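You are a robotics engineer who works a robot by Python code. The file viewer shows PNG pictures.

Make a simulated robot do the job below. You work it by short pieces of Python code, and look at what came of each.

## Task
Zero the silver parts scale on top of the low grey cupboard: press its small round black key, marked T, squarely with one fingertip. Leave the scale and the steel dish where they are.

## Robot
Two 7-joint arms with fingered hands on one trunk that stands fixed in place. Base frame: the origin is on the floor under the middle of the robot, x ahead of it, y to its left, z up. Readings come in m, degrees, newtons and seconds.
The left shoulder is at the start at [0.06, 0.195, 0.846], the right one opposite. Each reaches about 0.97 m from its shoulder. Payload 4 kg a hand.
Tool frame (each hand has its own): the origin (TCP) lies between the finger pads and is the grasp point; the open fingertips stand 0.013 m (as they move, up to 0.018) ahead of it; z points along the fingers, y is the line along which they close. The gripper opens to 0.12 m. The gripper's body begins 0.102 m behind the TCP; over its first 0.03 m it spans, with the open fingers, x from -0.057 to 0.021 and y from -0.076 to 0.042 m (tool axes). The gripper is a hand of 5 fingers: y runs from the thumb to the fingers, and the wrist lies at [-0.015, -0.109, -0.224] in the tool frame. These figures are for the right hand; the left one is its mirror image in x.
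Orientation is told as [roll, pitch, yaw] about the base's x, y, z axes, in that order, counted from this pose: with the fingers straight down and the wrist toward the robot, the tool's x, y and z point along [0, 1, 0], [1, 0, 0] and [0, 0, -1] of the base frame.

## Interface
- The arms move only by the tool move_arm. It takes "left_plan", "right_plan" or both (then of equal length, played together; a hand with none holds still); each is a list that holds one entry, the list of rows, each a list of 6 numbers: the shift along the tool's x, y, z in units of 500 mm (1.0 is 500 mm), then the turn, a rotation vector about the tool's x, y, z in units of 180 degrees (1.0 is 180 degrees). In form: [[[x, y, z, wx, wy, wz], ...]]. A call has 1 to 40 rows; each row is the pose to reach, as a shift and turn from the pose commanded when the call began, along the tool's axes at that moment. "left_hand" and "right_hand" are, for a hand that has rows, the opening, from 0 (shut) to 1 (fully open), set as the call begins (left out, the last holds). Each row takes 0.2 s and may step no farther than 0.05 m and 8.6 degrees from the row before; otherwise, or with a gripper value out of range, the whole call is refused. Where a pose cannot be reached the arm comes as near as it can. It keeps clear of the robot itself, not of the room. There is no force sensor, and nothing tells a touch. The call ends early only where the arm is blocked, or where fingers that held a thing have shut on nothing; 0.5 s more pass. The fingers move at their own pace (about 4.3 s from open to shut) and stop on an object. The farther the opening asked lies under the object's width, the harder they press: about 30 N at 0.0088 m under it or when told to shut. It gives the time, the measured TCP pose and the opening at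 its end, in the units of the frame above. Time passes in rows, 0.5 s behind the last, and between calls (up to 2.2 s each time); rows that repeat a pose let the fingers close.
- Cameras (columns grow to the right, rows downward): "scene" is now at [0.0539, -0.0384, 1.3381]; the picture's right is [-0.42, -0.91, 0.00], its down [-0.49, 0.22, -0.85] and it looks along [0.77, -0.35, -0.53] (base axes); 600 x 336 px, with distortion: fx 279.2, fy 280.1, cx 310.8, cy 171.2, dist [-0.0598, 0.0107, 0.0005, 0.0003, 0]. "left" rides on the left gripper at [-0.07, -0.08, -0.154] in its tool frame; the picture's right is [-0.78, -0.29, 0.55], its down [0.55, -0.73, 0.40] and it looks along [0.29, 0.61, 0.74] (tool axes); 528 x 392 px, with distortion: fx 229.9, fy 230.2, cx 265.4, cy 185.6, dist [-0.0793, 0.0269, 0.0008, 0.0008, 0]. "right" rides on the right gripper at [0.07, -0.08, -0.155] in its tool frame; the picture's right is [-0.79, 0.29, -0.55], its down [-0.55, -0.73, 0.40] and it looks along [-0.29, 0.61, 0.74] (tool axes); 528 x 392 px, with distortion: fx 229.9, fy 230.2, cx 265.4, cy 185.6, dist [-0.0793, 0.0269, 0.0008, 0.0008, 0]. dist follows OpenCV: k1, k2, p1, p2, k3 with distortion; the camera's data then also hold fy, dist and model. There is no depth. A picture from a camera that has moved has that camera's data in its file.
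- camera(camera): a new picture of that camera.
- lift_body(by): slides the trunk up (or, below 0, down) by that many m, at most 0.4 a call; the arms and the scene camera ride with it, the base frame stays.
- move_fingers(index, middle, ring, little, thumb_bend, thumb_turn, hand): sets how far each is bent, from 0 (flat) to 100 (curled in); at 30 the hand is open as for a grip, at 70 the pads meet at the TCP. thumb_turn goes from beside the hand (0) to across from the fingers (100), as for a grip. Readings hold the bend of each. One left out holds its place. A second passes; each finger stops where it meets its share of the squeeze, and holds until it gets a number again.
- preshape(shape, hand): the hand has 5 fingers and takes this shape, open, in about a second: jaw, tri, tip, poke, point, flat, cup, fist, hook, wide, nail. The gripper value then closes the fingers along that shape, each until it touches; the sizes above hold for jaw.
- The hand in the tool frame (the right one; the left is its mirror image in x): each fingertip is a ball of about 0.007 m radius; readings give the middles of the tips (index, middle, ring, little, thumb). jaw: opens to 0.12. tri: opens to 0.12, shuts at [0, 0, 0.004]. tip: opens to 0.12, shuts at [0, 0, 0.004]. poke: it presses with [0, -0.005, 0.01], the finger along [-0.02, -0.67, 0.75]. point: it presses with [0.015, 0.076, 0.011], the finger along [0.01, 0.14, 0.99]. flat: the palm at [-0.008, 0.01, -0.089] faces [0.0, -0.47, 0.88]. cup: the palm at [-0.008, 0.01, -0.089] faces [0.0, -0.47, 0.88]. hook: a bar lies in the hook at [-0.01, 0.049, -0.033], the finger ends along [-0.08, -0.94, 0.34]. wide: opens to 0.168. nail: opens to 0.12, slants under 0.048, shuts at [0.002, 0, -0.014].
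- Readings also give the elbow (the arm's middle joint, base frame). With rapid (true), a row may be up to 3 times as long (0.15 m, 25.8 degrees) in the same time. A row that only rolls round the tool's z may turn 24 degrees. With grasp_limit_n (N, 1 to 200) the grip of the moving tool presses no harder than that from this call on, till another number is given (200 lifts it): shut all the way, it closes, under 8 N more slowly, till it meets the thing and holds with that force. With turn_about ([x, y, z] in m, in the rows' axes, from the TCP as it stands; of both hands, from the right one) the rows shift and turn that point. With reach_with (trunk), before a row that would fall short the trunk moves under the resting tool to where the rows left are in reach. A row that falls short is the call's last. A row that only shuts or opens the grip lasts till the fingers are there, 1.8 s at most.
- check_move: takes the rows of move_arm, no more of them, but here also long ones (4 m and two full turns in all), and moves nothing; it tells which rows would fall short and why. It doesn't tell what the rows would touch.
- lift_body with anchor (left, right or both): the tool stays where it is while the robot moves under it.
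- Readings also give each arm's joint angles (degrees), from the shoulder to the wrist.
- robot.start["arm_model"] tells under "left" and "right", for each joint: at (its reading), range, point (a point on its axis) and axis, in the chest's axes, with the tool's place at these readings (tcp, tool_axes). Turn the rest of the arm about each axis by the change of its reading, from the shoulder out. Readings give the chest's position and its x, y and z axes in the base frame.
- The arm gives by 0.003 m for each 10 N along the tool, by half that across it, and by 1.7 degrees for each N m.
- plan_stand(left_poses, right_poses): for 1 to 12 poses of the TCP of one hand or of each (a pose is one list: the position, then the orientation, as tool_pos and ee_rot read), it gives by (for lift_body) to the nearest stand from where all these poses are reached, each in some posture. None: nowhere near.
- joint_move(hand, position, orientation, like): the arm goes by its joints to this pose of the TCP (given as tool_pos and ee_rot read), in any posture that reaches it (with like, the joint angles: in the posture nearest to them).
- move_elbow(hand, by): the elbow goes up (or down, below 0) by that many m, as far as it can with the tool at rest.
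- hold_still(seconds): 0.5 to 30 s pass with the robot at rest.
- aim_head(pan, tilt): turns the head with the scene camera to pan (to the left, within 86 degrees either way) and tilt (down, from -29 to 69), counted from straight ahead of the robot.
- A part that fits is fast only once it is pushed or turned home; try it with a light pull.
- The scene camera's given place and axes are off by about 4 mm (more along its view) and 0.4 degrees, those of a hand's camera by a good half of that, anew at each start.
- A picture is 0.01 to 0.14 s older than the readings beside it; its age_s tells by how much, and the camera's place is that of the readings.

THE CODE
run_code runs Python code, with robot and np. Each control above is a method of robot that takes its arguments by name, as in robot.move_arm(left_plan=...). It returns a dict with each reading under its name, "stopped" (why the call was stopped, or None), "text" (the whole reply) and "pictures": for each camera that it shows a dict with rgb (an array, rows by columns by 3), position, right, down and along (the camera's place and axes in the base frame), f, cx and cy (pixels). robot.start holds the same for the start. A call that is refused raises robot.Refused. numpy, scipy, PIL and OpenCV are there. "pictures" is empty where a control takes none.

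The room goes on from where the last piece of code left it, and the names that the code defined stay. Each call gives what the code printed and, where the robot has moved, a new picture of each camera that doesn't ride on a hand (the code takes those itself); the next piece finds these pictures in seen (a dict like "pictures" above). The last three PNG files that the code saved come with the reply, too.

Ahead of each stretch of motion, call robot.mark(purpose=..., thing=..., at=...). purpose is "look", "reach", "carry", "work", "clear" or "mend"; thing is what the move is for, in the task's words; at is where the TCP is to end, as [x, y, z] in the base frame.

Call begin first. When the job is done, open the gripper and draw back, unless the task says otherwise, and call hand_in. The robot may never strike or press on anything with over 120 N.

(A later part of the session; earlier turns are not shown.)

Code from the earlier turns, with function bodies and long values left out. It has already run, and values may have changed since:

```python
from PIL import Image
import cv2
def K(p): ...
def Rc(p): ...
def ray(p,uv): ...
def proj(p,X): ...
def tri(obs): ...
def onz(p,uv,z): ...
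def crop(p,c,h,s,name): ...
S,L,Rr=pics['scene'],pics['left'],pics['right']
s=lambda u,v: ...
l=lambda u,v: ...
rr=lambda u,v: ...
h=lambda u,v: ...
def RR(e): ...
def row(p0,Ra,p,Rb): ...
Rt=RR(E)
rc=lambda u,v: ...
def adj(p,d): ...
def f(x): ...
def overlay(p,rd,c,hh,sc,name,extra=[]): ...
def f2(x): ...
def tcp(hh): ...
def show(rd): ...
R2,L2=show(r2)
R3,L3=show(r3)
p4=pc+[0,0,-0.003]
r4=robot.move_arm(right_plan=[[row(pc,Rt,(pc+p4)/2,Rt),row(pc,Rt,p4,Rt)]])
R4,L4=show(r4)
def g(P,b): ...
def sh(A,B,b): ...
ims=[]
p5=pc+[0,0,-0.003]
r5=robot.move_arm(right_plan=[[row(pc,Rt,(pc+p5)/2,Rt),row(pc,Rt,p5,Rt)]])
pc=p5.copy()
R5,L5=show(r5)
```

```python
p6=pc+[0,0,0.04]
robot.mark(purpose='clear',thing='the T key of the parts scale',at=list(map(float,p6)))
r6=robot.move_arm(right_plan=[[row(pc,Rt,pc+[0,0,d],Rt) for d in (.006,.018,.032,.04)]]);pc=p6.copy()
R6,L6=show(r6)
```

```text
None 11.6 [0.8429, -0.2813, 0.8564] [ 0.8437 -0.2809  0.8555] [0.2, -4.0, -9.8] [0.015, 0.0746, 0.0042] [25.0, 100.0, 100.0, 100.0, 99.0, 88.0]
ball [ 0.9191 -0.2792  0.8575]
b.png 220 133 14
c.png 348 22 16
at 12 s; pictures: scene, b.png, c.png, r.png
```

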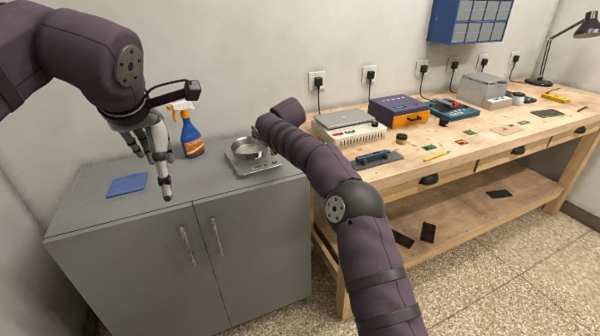

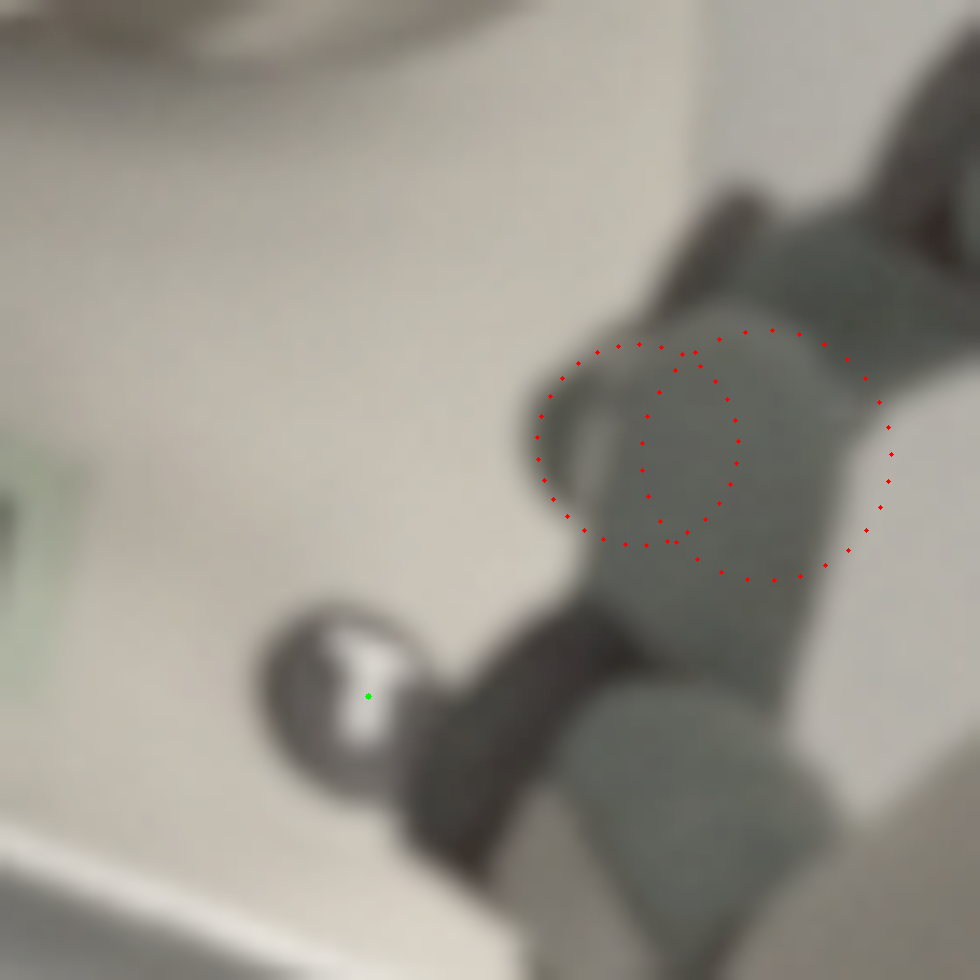

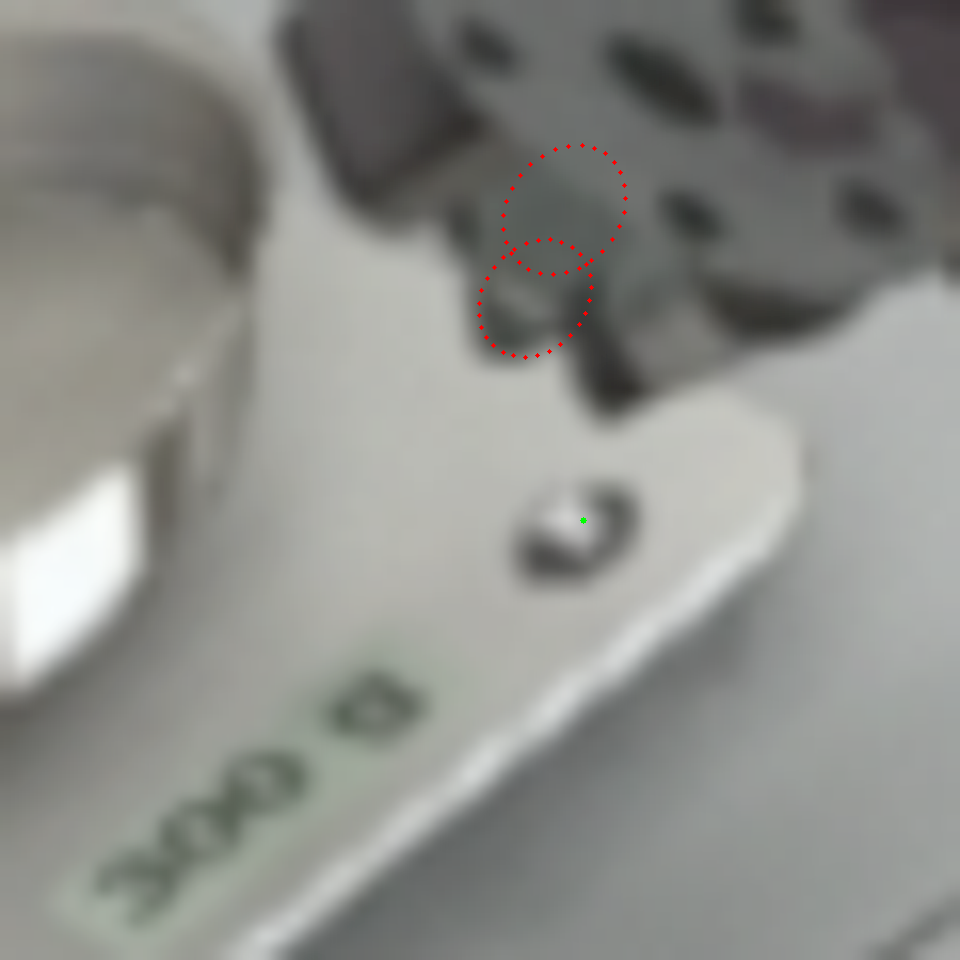

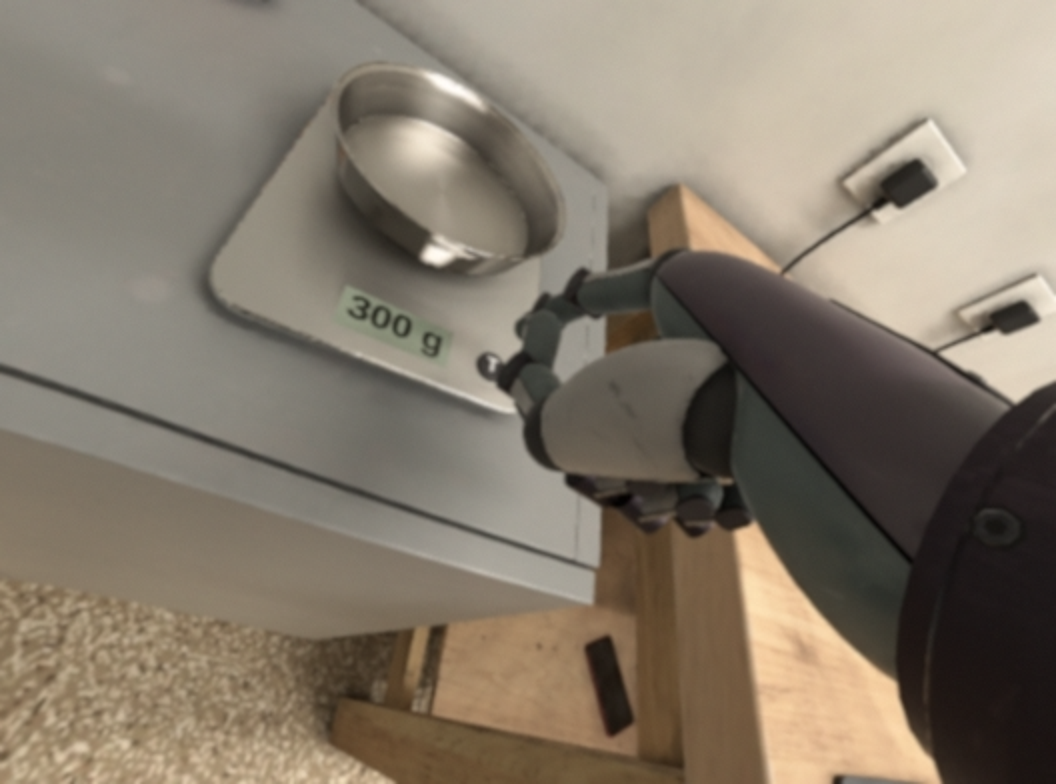

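```python
r7=robot.hold_still(seconds=2)
R7,L7=show(r7)
```

```text
None 13.6 [0.8431, -0.2812, 0.8565] [ 0.8437 -0.2809  0.8555] [0.2, -4.0, -9.8] [0.015, 0.0746, 0.0042] [25.0, 100.0, 100.0, 100.0, 99.0, 88.0]
ball [ 0.9193 -0.2791  0.8576]
b.png 220 133 14
c.png 348 22 16
at 14 s; pictures: scene, b.png, c.png, r.png
```

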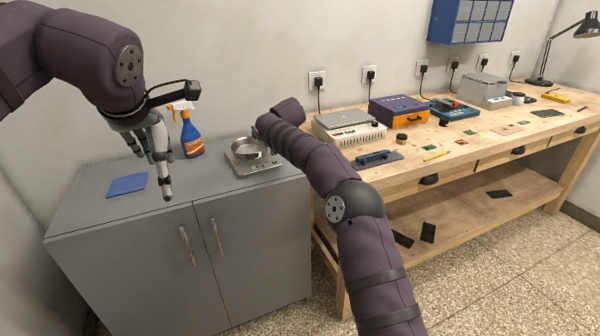

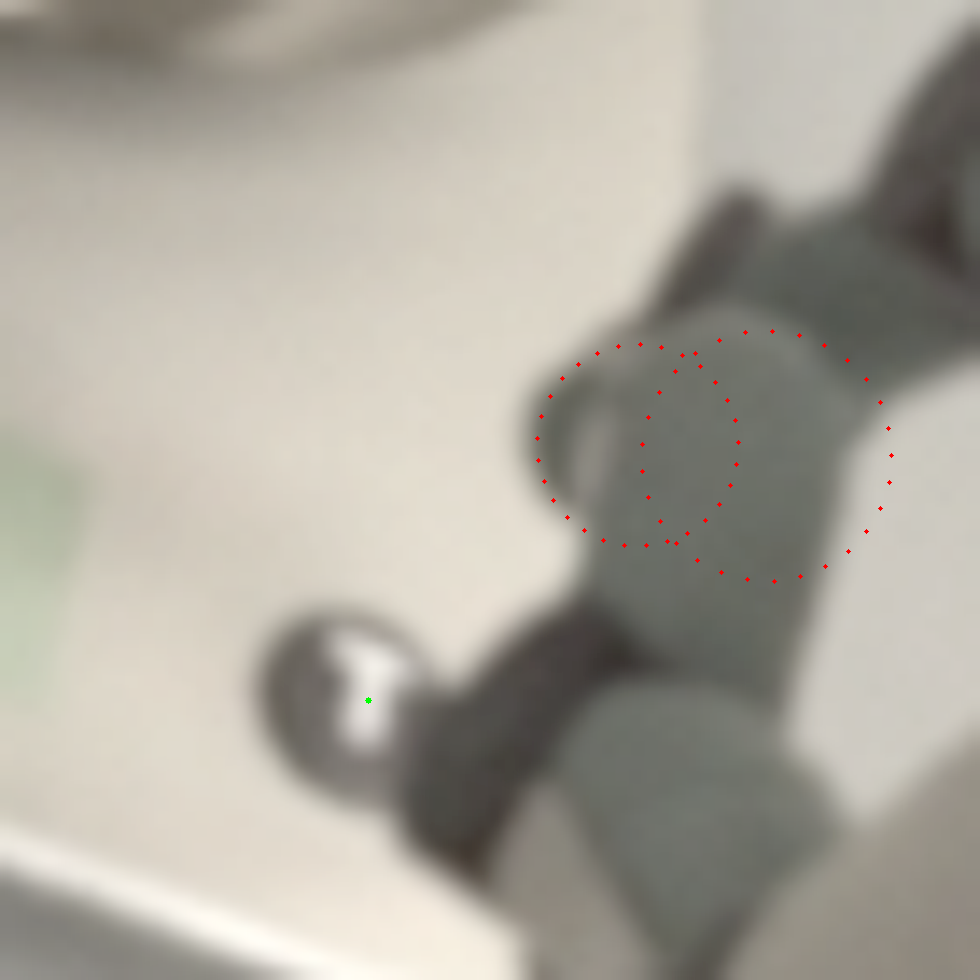

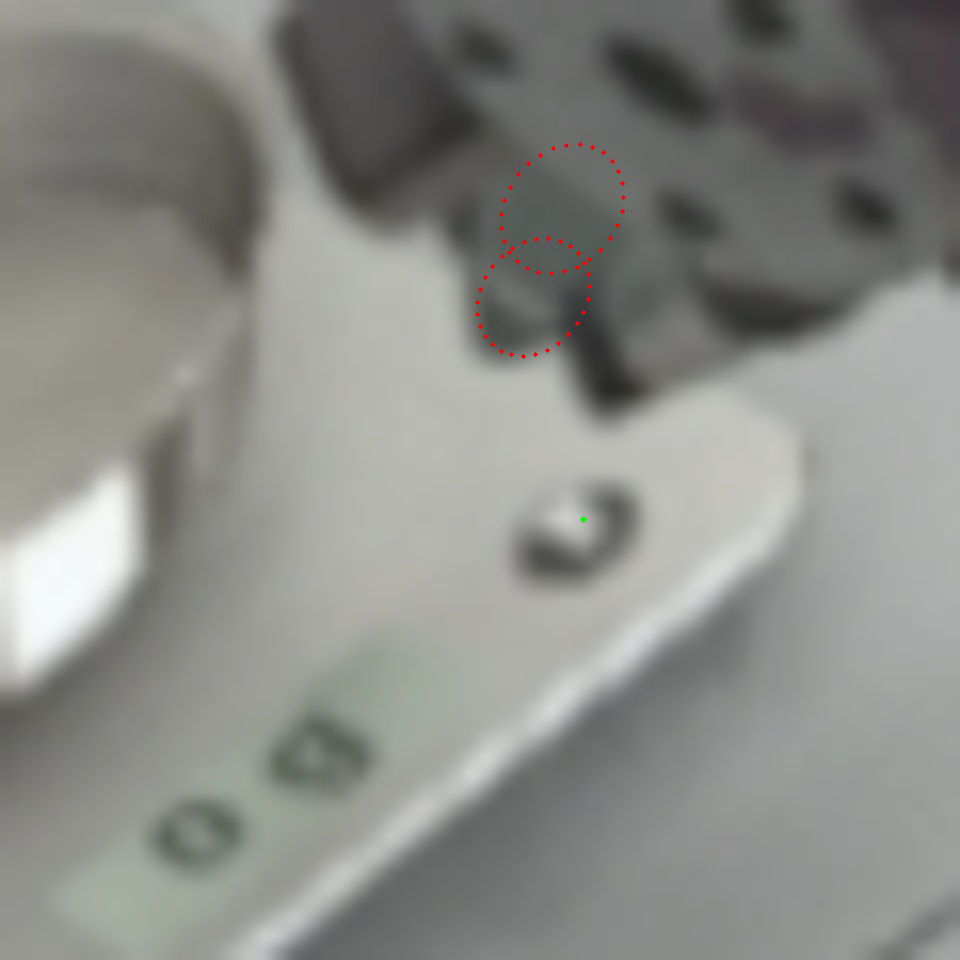

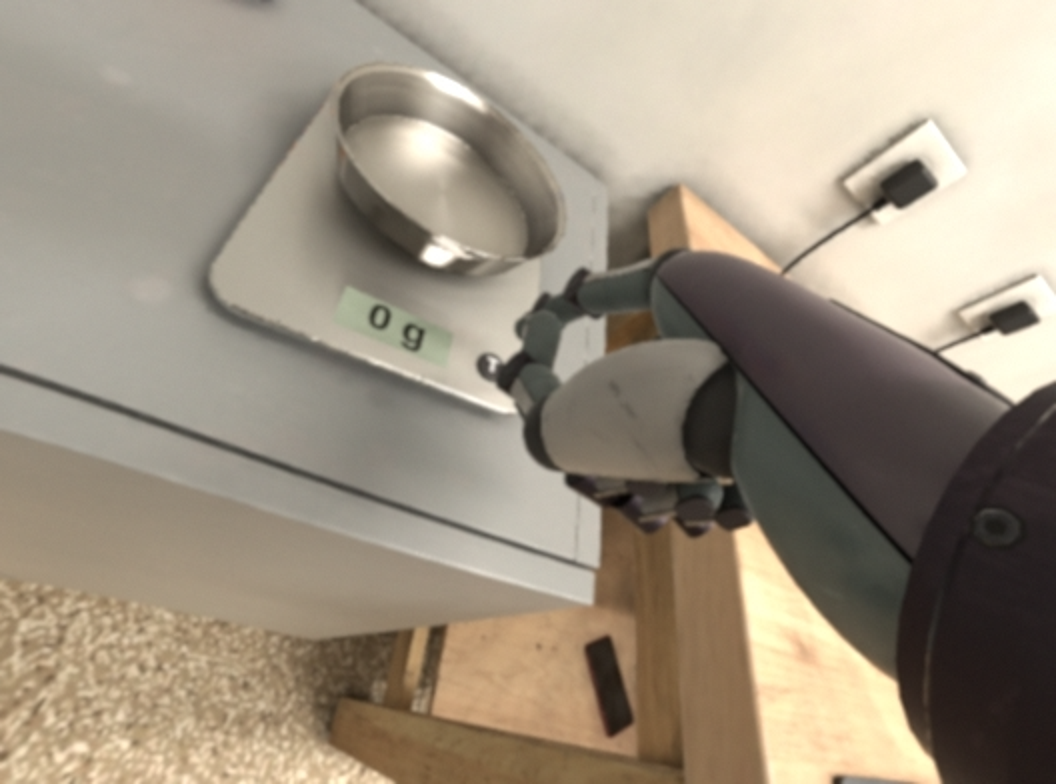

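```python
p8=np.array([0.68,-0.30,0.98]);c=pc+[-0.04,0,0.08];rows=[]
for i in range(1,9):
    t=i/8;u=t*t*(3-2*t);rows.append(row(pc,Rt,(1-u)**2*pc+2*u*(1-u)*c+u*u*p8,Rt))
ck=robot.check_move(right_plan=[rows])['text'];print(ck)
if ck.startswith('every'):
    robot.mark(purpose='clear',thing='the parts scale',at=list(map(float,p8)))
    r8=robot.move_arm(right_plan=[rows],right_hand=1.0);pc=p8.copy()
    if r8['right_finger_gap']<0.05: r8=robot.preshape(shape='jaw',hand='right')
    print(r8['text'])
    A=robot.camera(camera='right')['pictures']['right'];B=robot.camera(camera='left')['pictures']['left']
    Image.fromarray(A['rgb']).resize((1056,784),Image.BICUBIC).save('r.png');crop(B,(352,60),55,9,'l.png');print(sh(L,B,(300,20,400,100)))
```

```text
every row is in reach
right fingertips at the last pose, as now bent (base frame): [[0.756, -0.299, 0.983], [0.662, -0.308, 1.049], [0.657, -0.32, 1.055], [0.655, -0.334, 1.059], [0.726, -0.289, 1.015]]
t: 16.5
left_tool_pos: [0.5483, 0.0246, 1.0681]
left_ee_rot: [0.1, 0.2, 0.1]
left_finger_gap: 0.1197
left_shape: jaw
left_bend: [30.0, 30.0, 30.0, 30.0, 30.0, 97.0]
left_fingertips: [[-0.0061, 0.0668, 0.0045], [0.0108, 0.0669, 0.0058], [0.0281, 0.0675, -0.0001], [0.0435, 0.0691, -0.0183], [-0.0003, -0.0673, 0.0024]]
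left_joint angles: [-8.8, 18.0, 32.8, 67.5, 133.1, -78.5, -146.2]
left_elbow: [0.1929, 0.268, 1.1661]
right_tool_pos: [0.6784, -0.3001, 0.9817]
right_ee_rot: [0.2, -4.0, -9.8]
right_finger_gap: 0.1066
right_shape: jaw
right_bend: [30.0, 37.0, 34.0, 38.0, 36.0, 97.0]
right_fingertips: [[0.0062, 0.0665, 0.0055], [-0.0113, 0.0553, 0.0046], [-0.0279, 0.0614, 0.0007], [-0.0463, 0.0575, -0.0113], [0.0006, -0.0632, 0.0038]]
right_joint angles: [-3.8, 15.1, 6.7, 81.9, -40.1, 49.6, 29.4]
right_elbow: [0.1867, -0.2958, 1.1599]
trunk travel left (down, up): [-0.268, 0.322]
chest position: [0.0017, -0.0008, 0.8462]
chest axes: [[1.0, 0.0, -0.0019], [0.0, 1.0, 0.0004], [0.0019, -0.0004, 1.0]]
head pan, tilt: [-24.5, 32.2]
l.png 297 5 9
(0.978, array([-0.13, -0.25], dtype=float32))
at 17 s; pictures: scene, r.png, l.png
```

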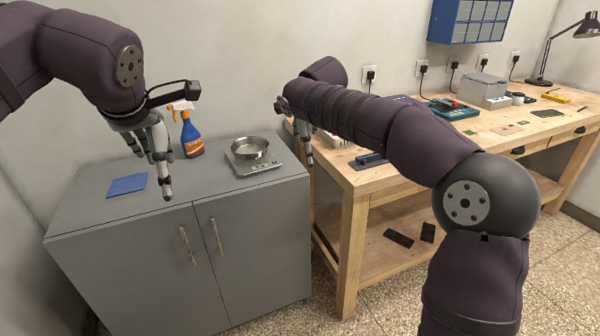

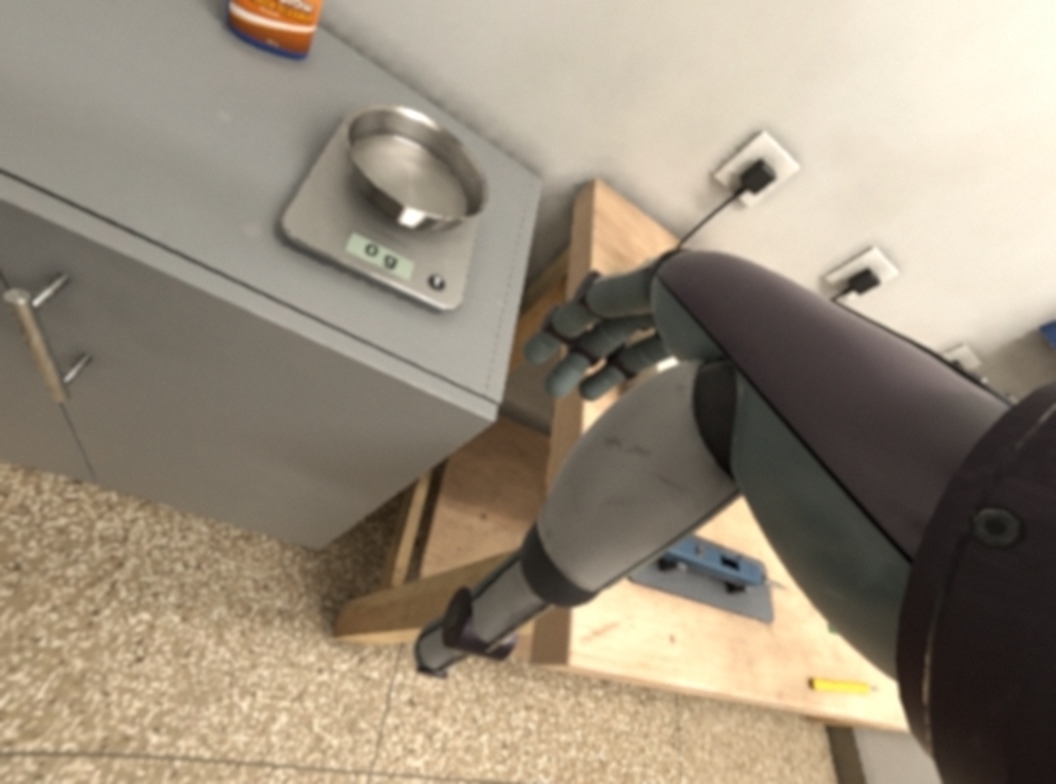

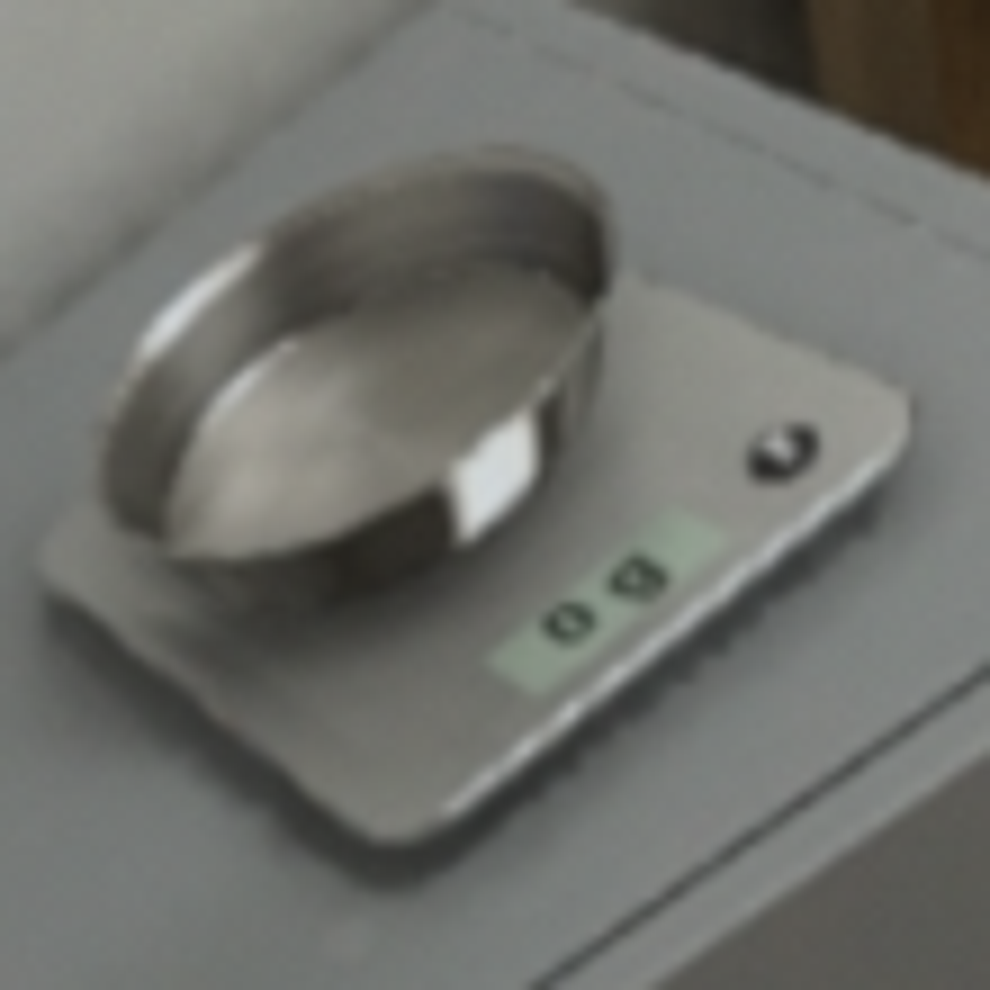

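Request:
hand_in()

```text
Handed in.
```

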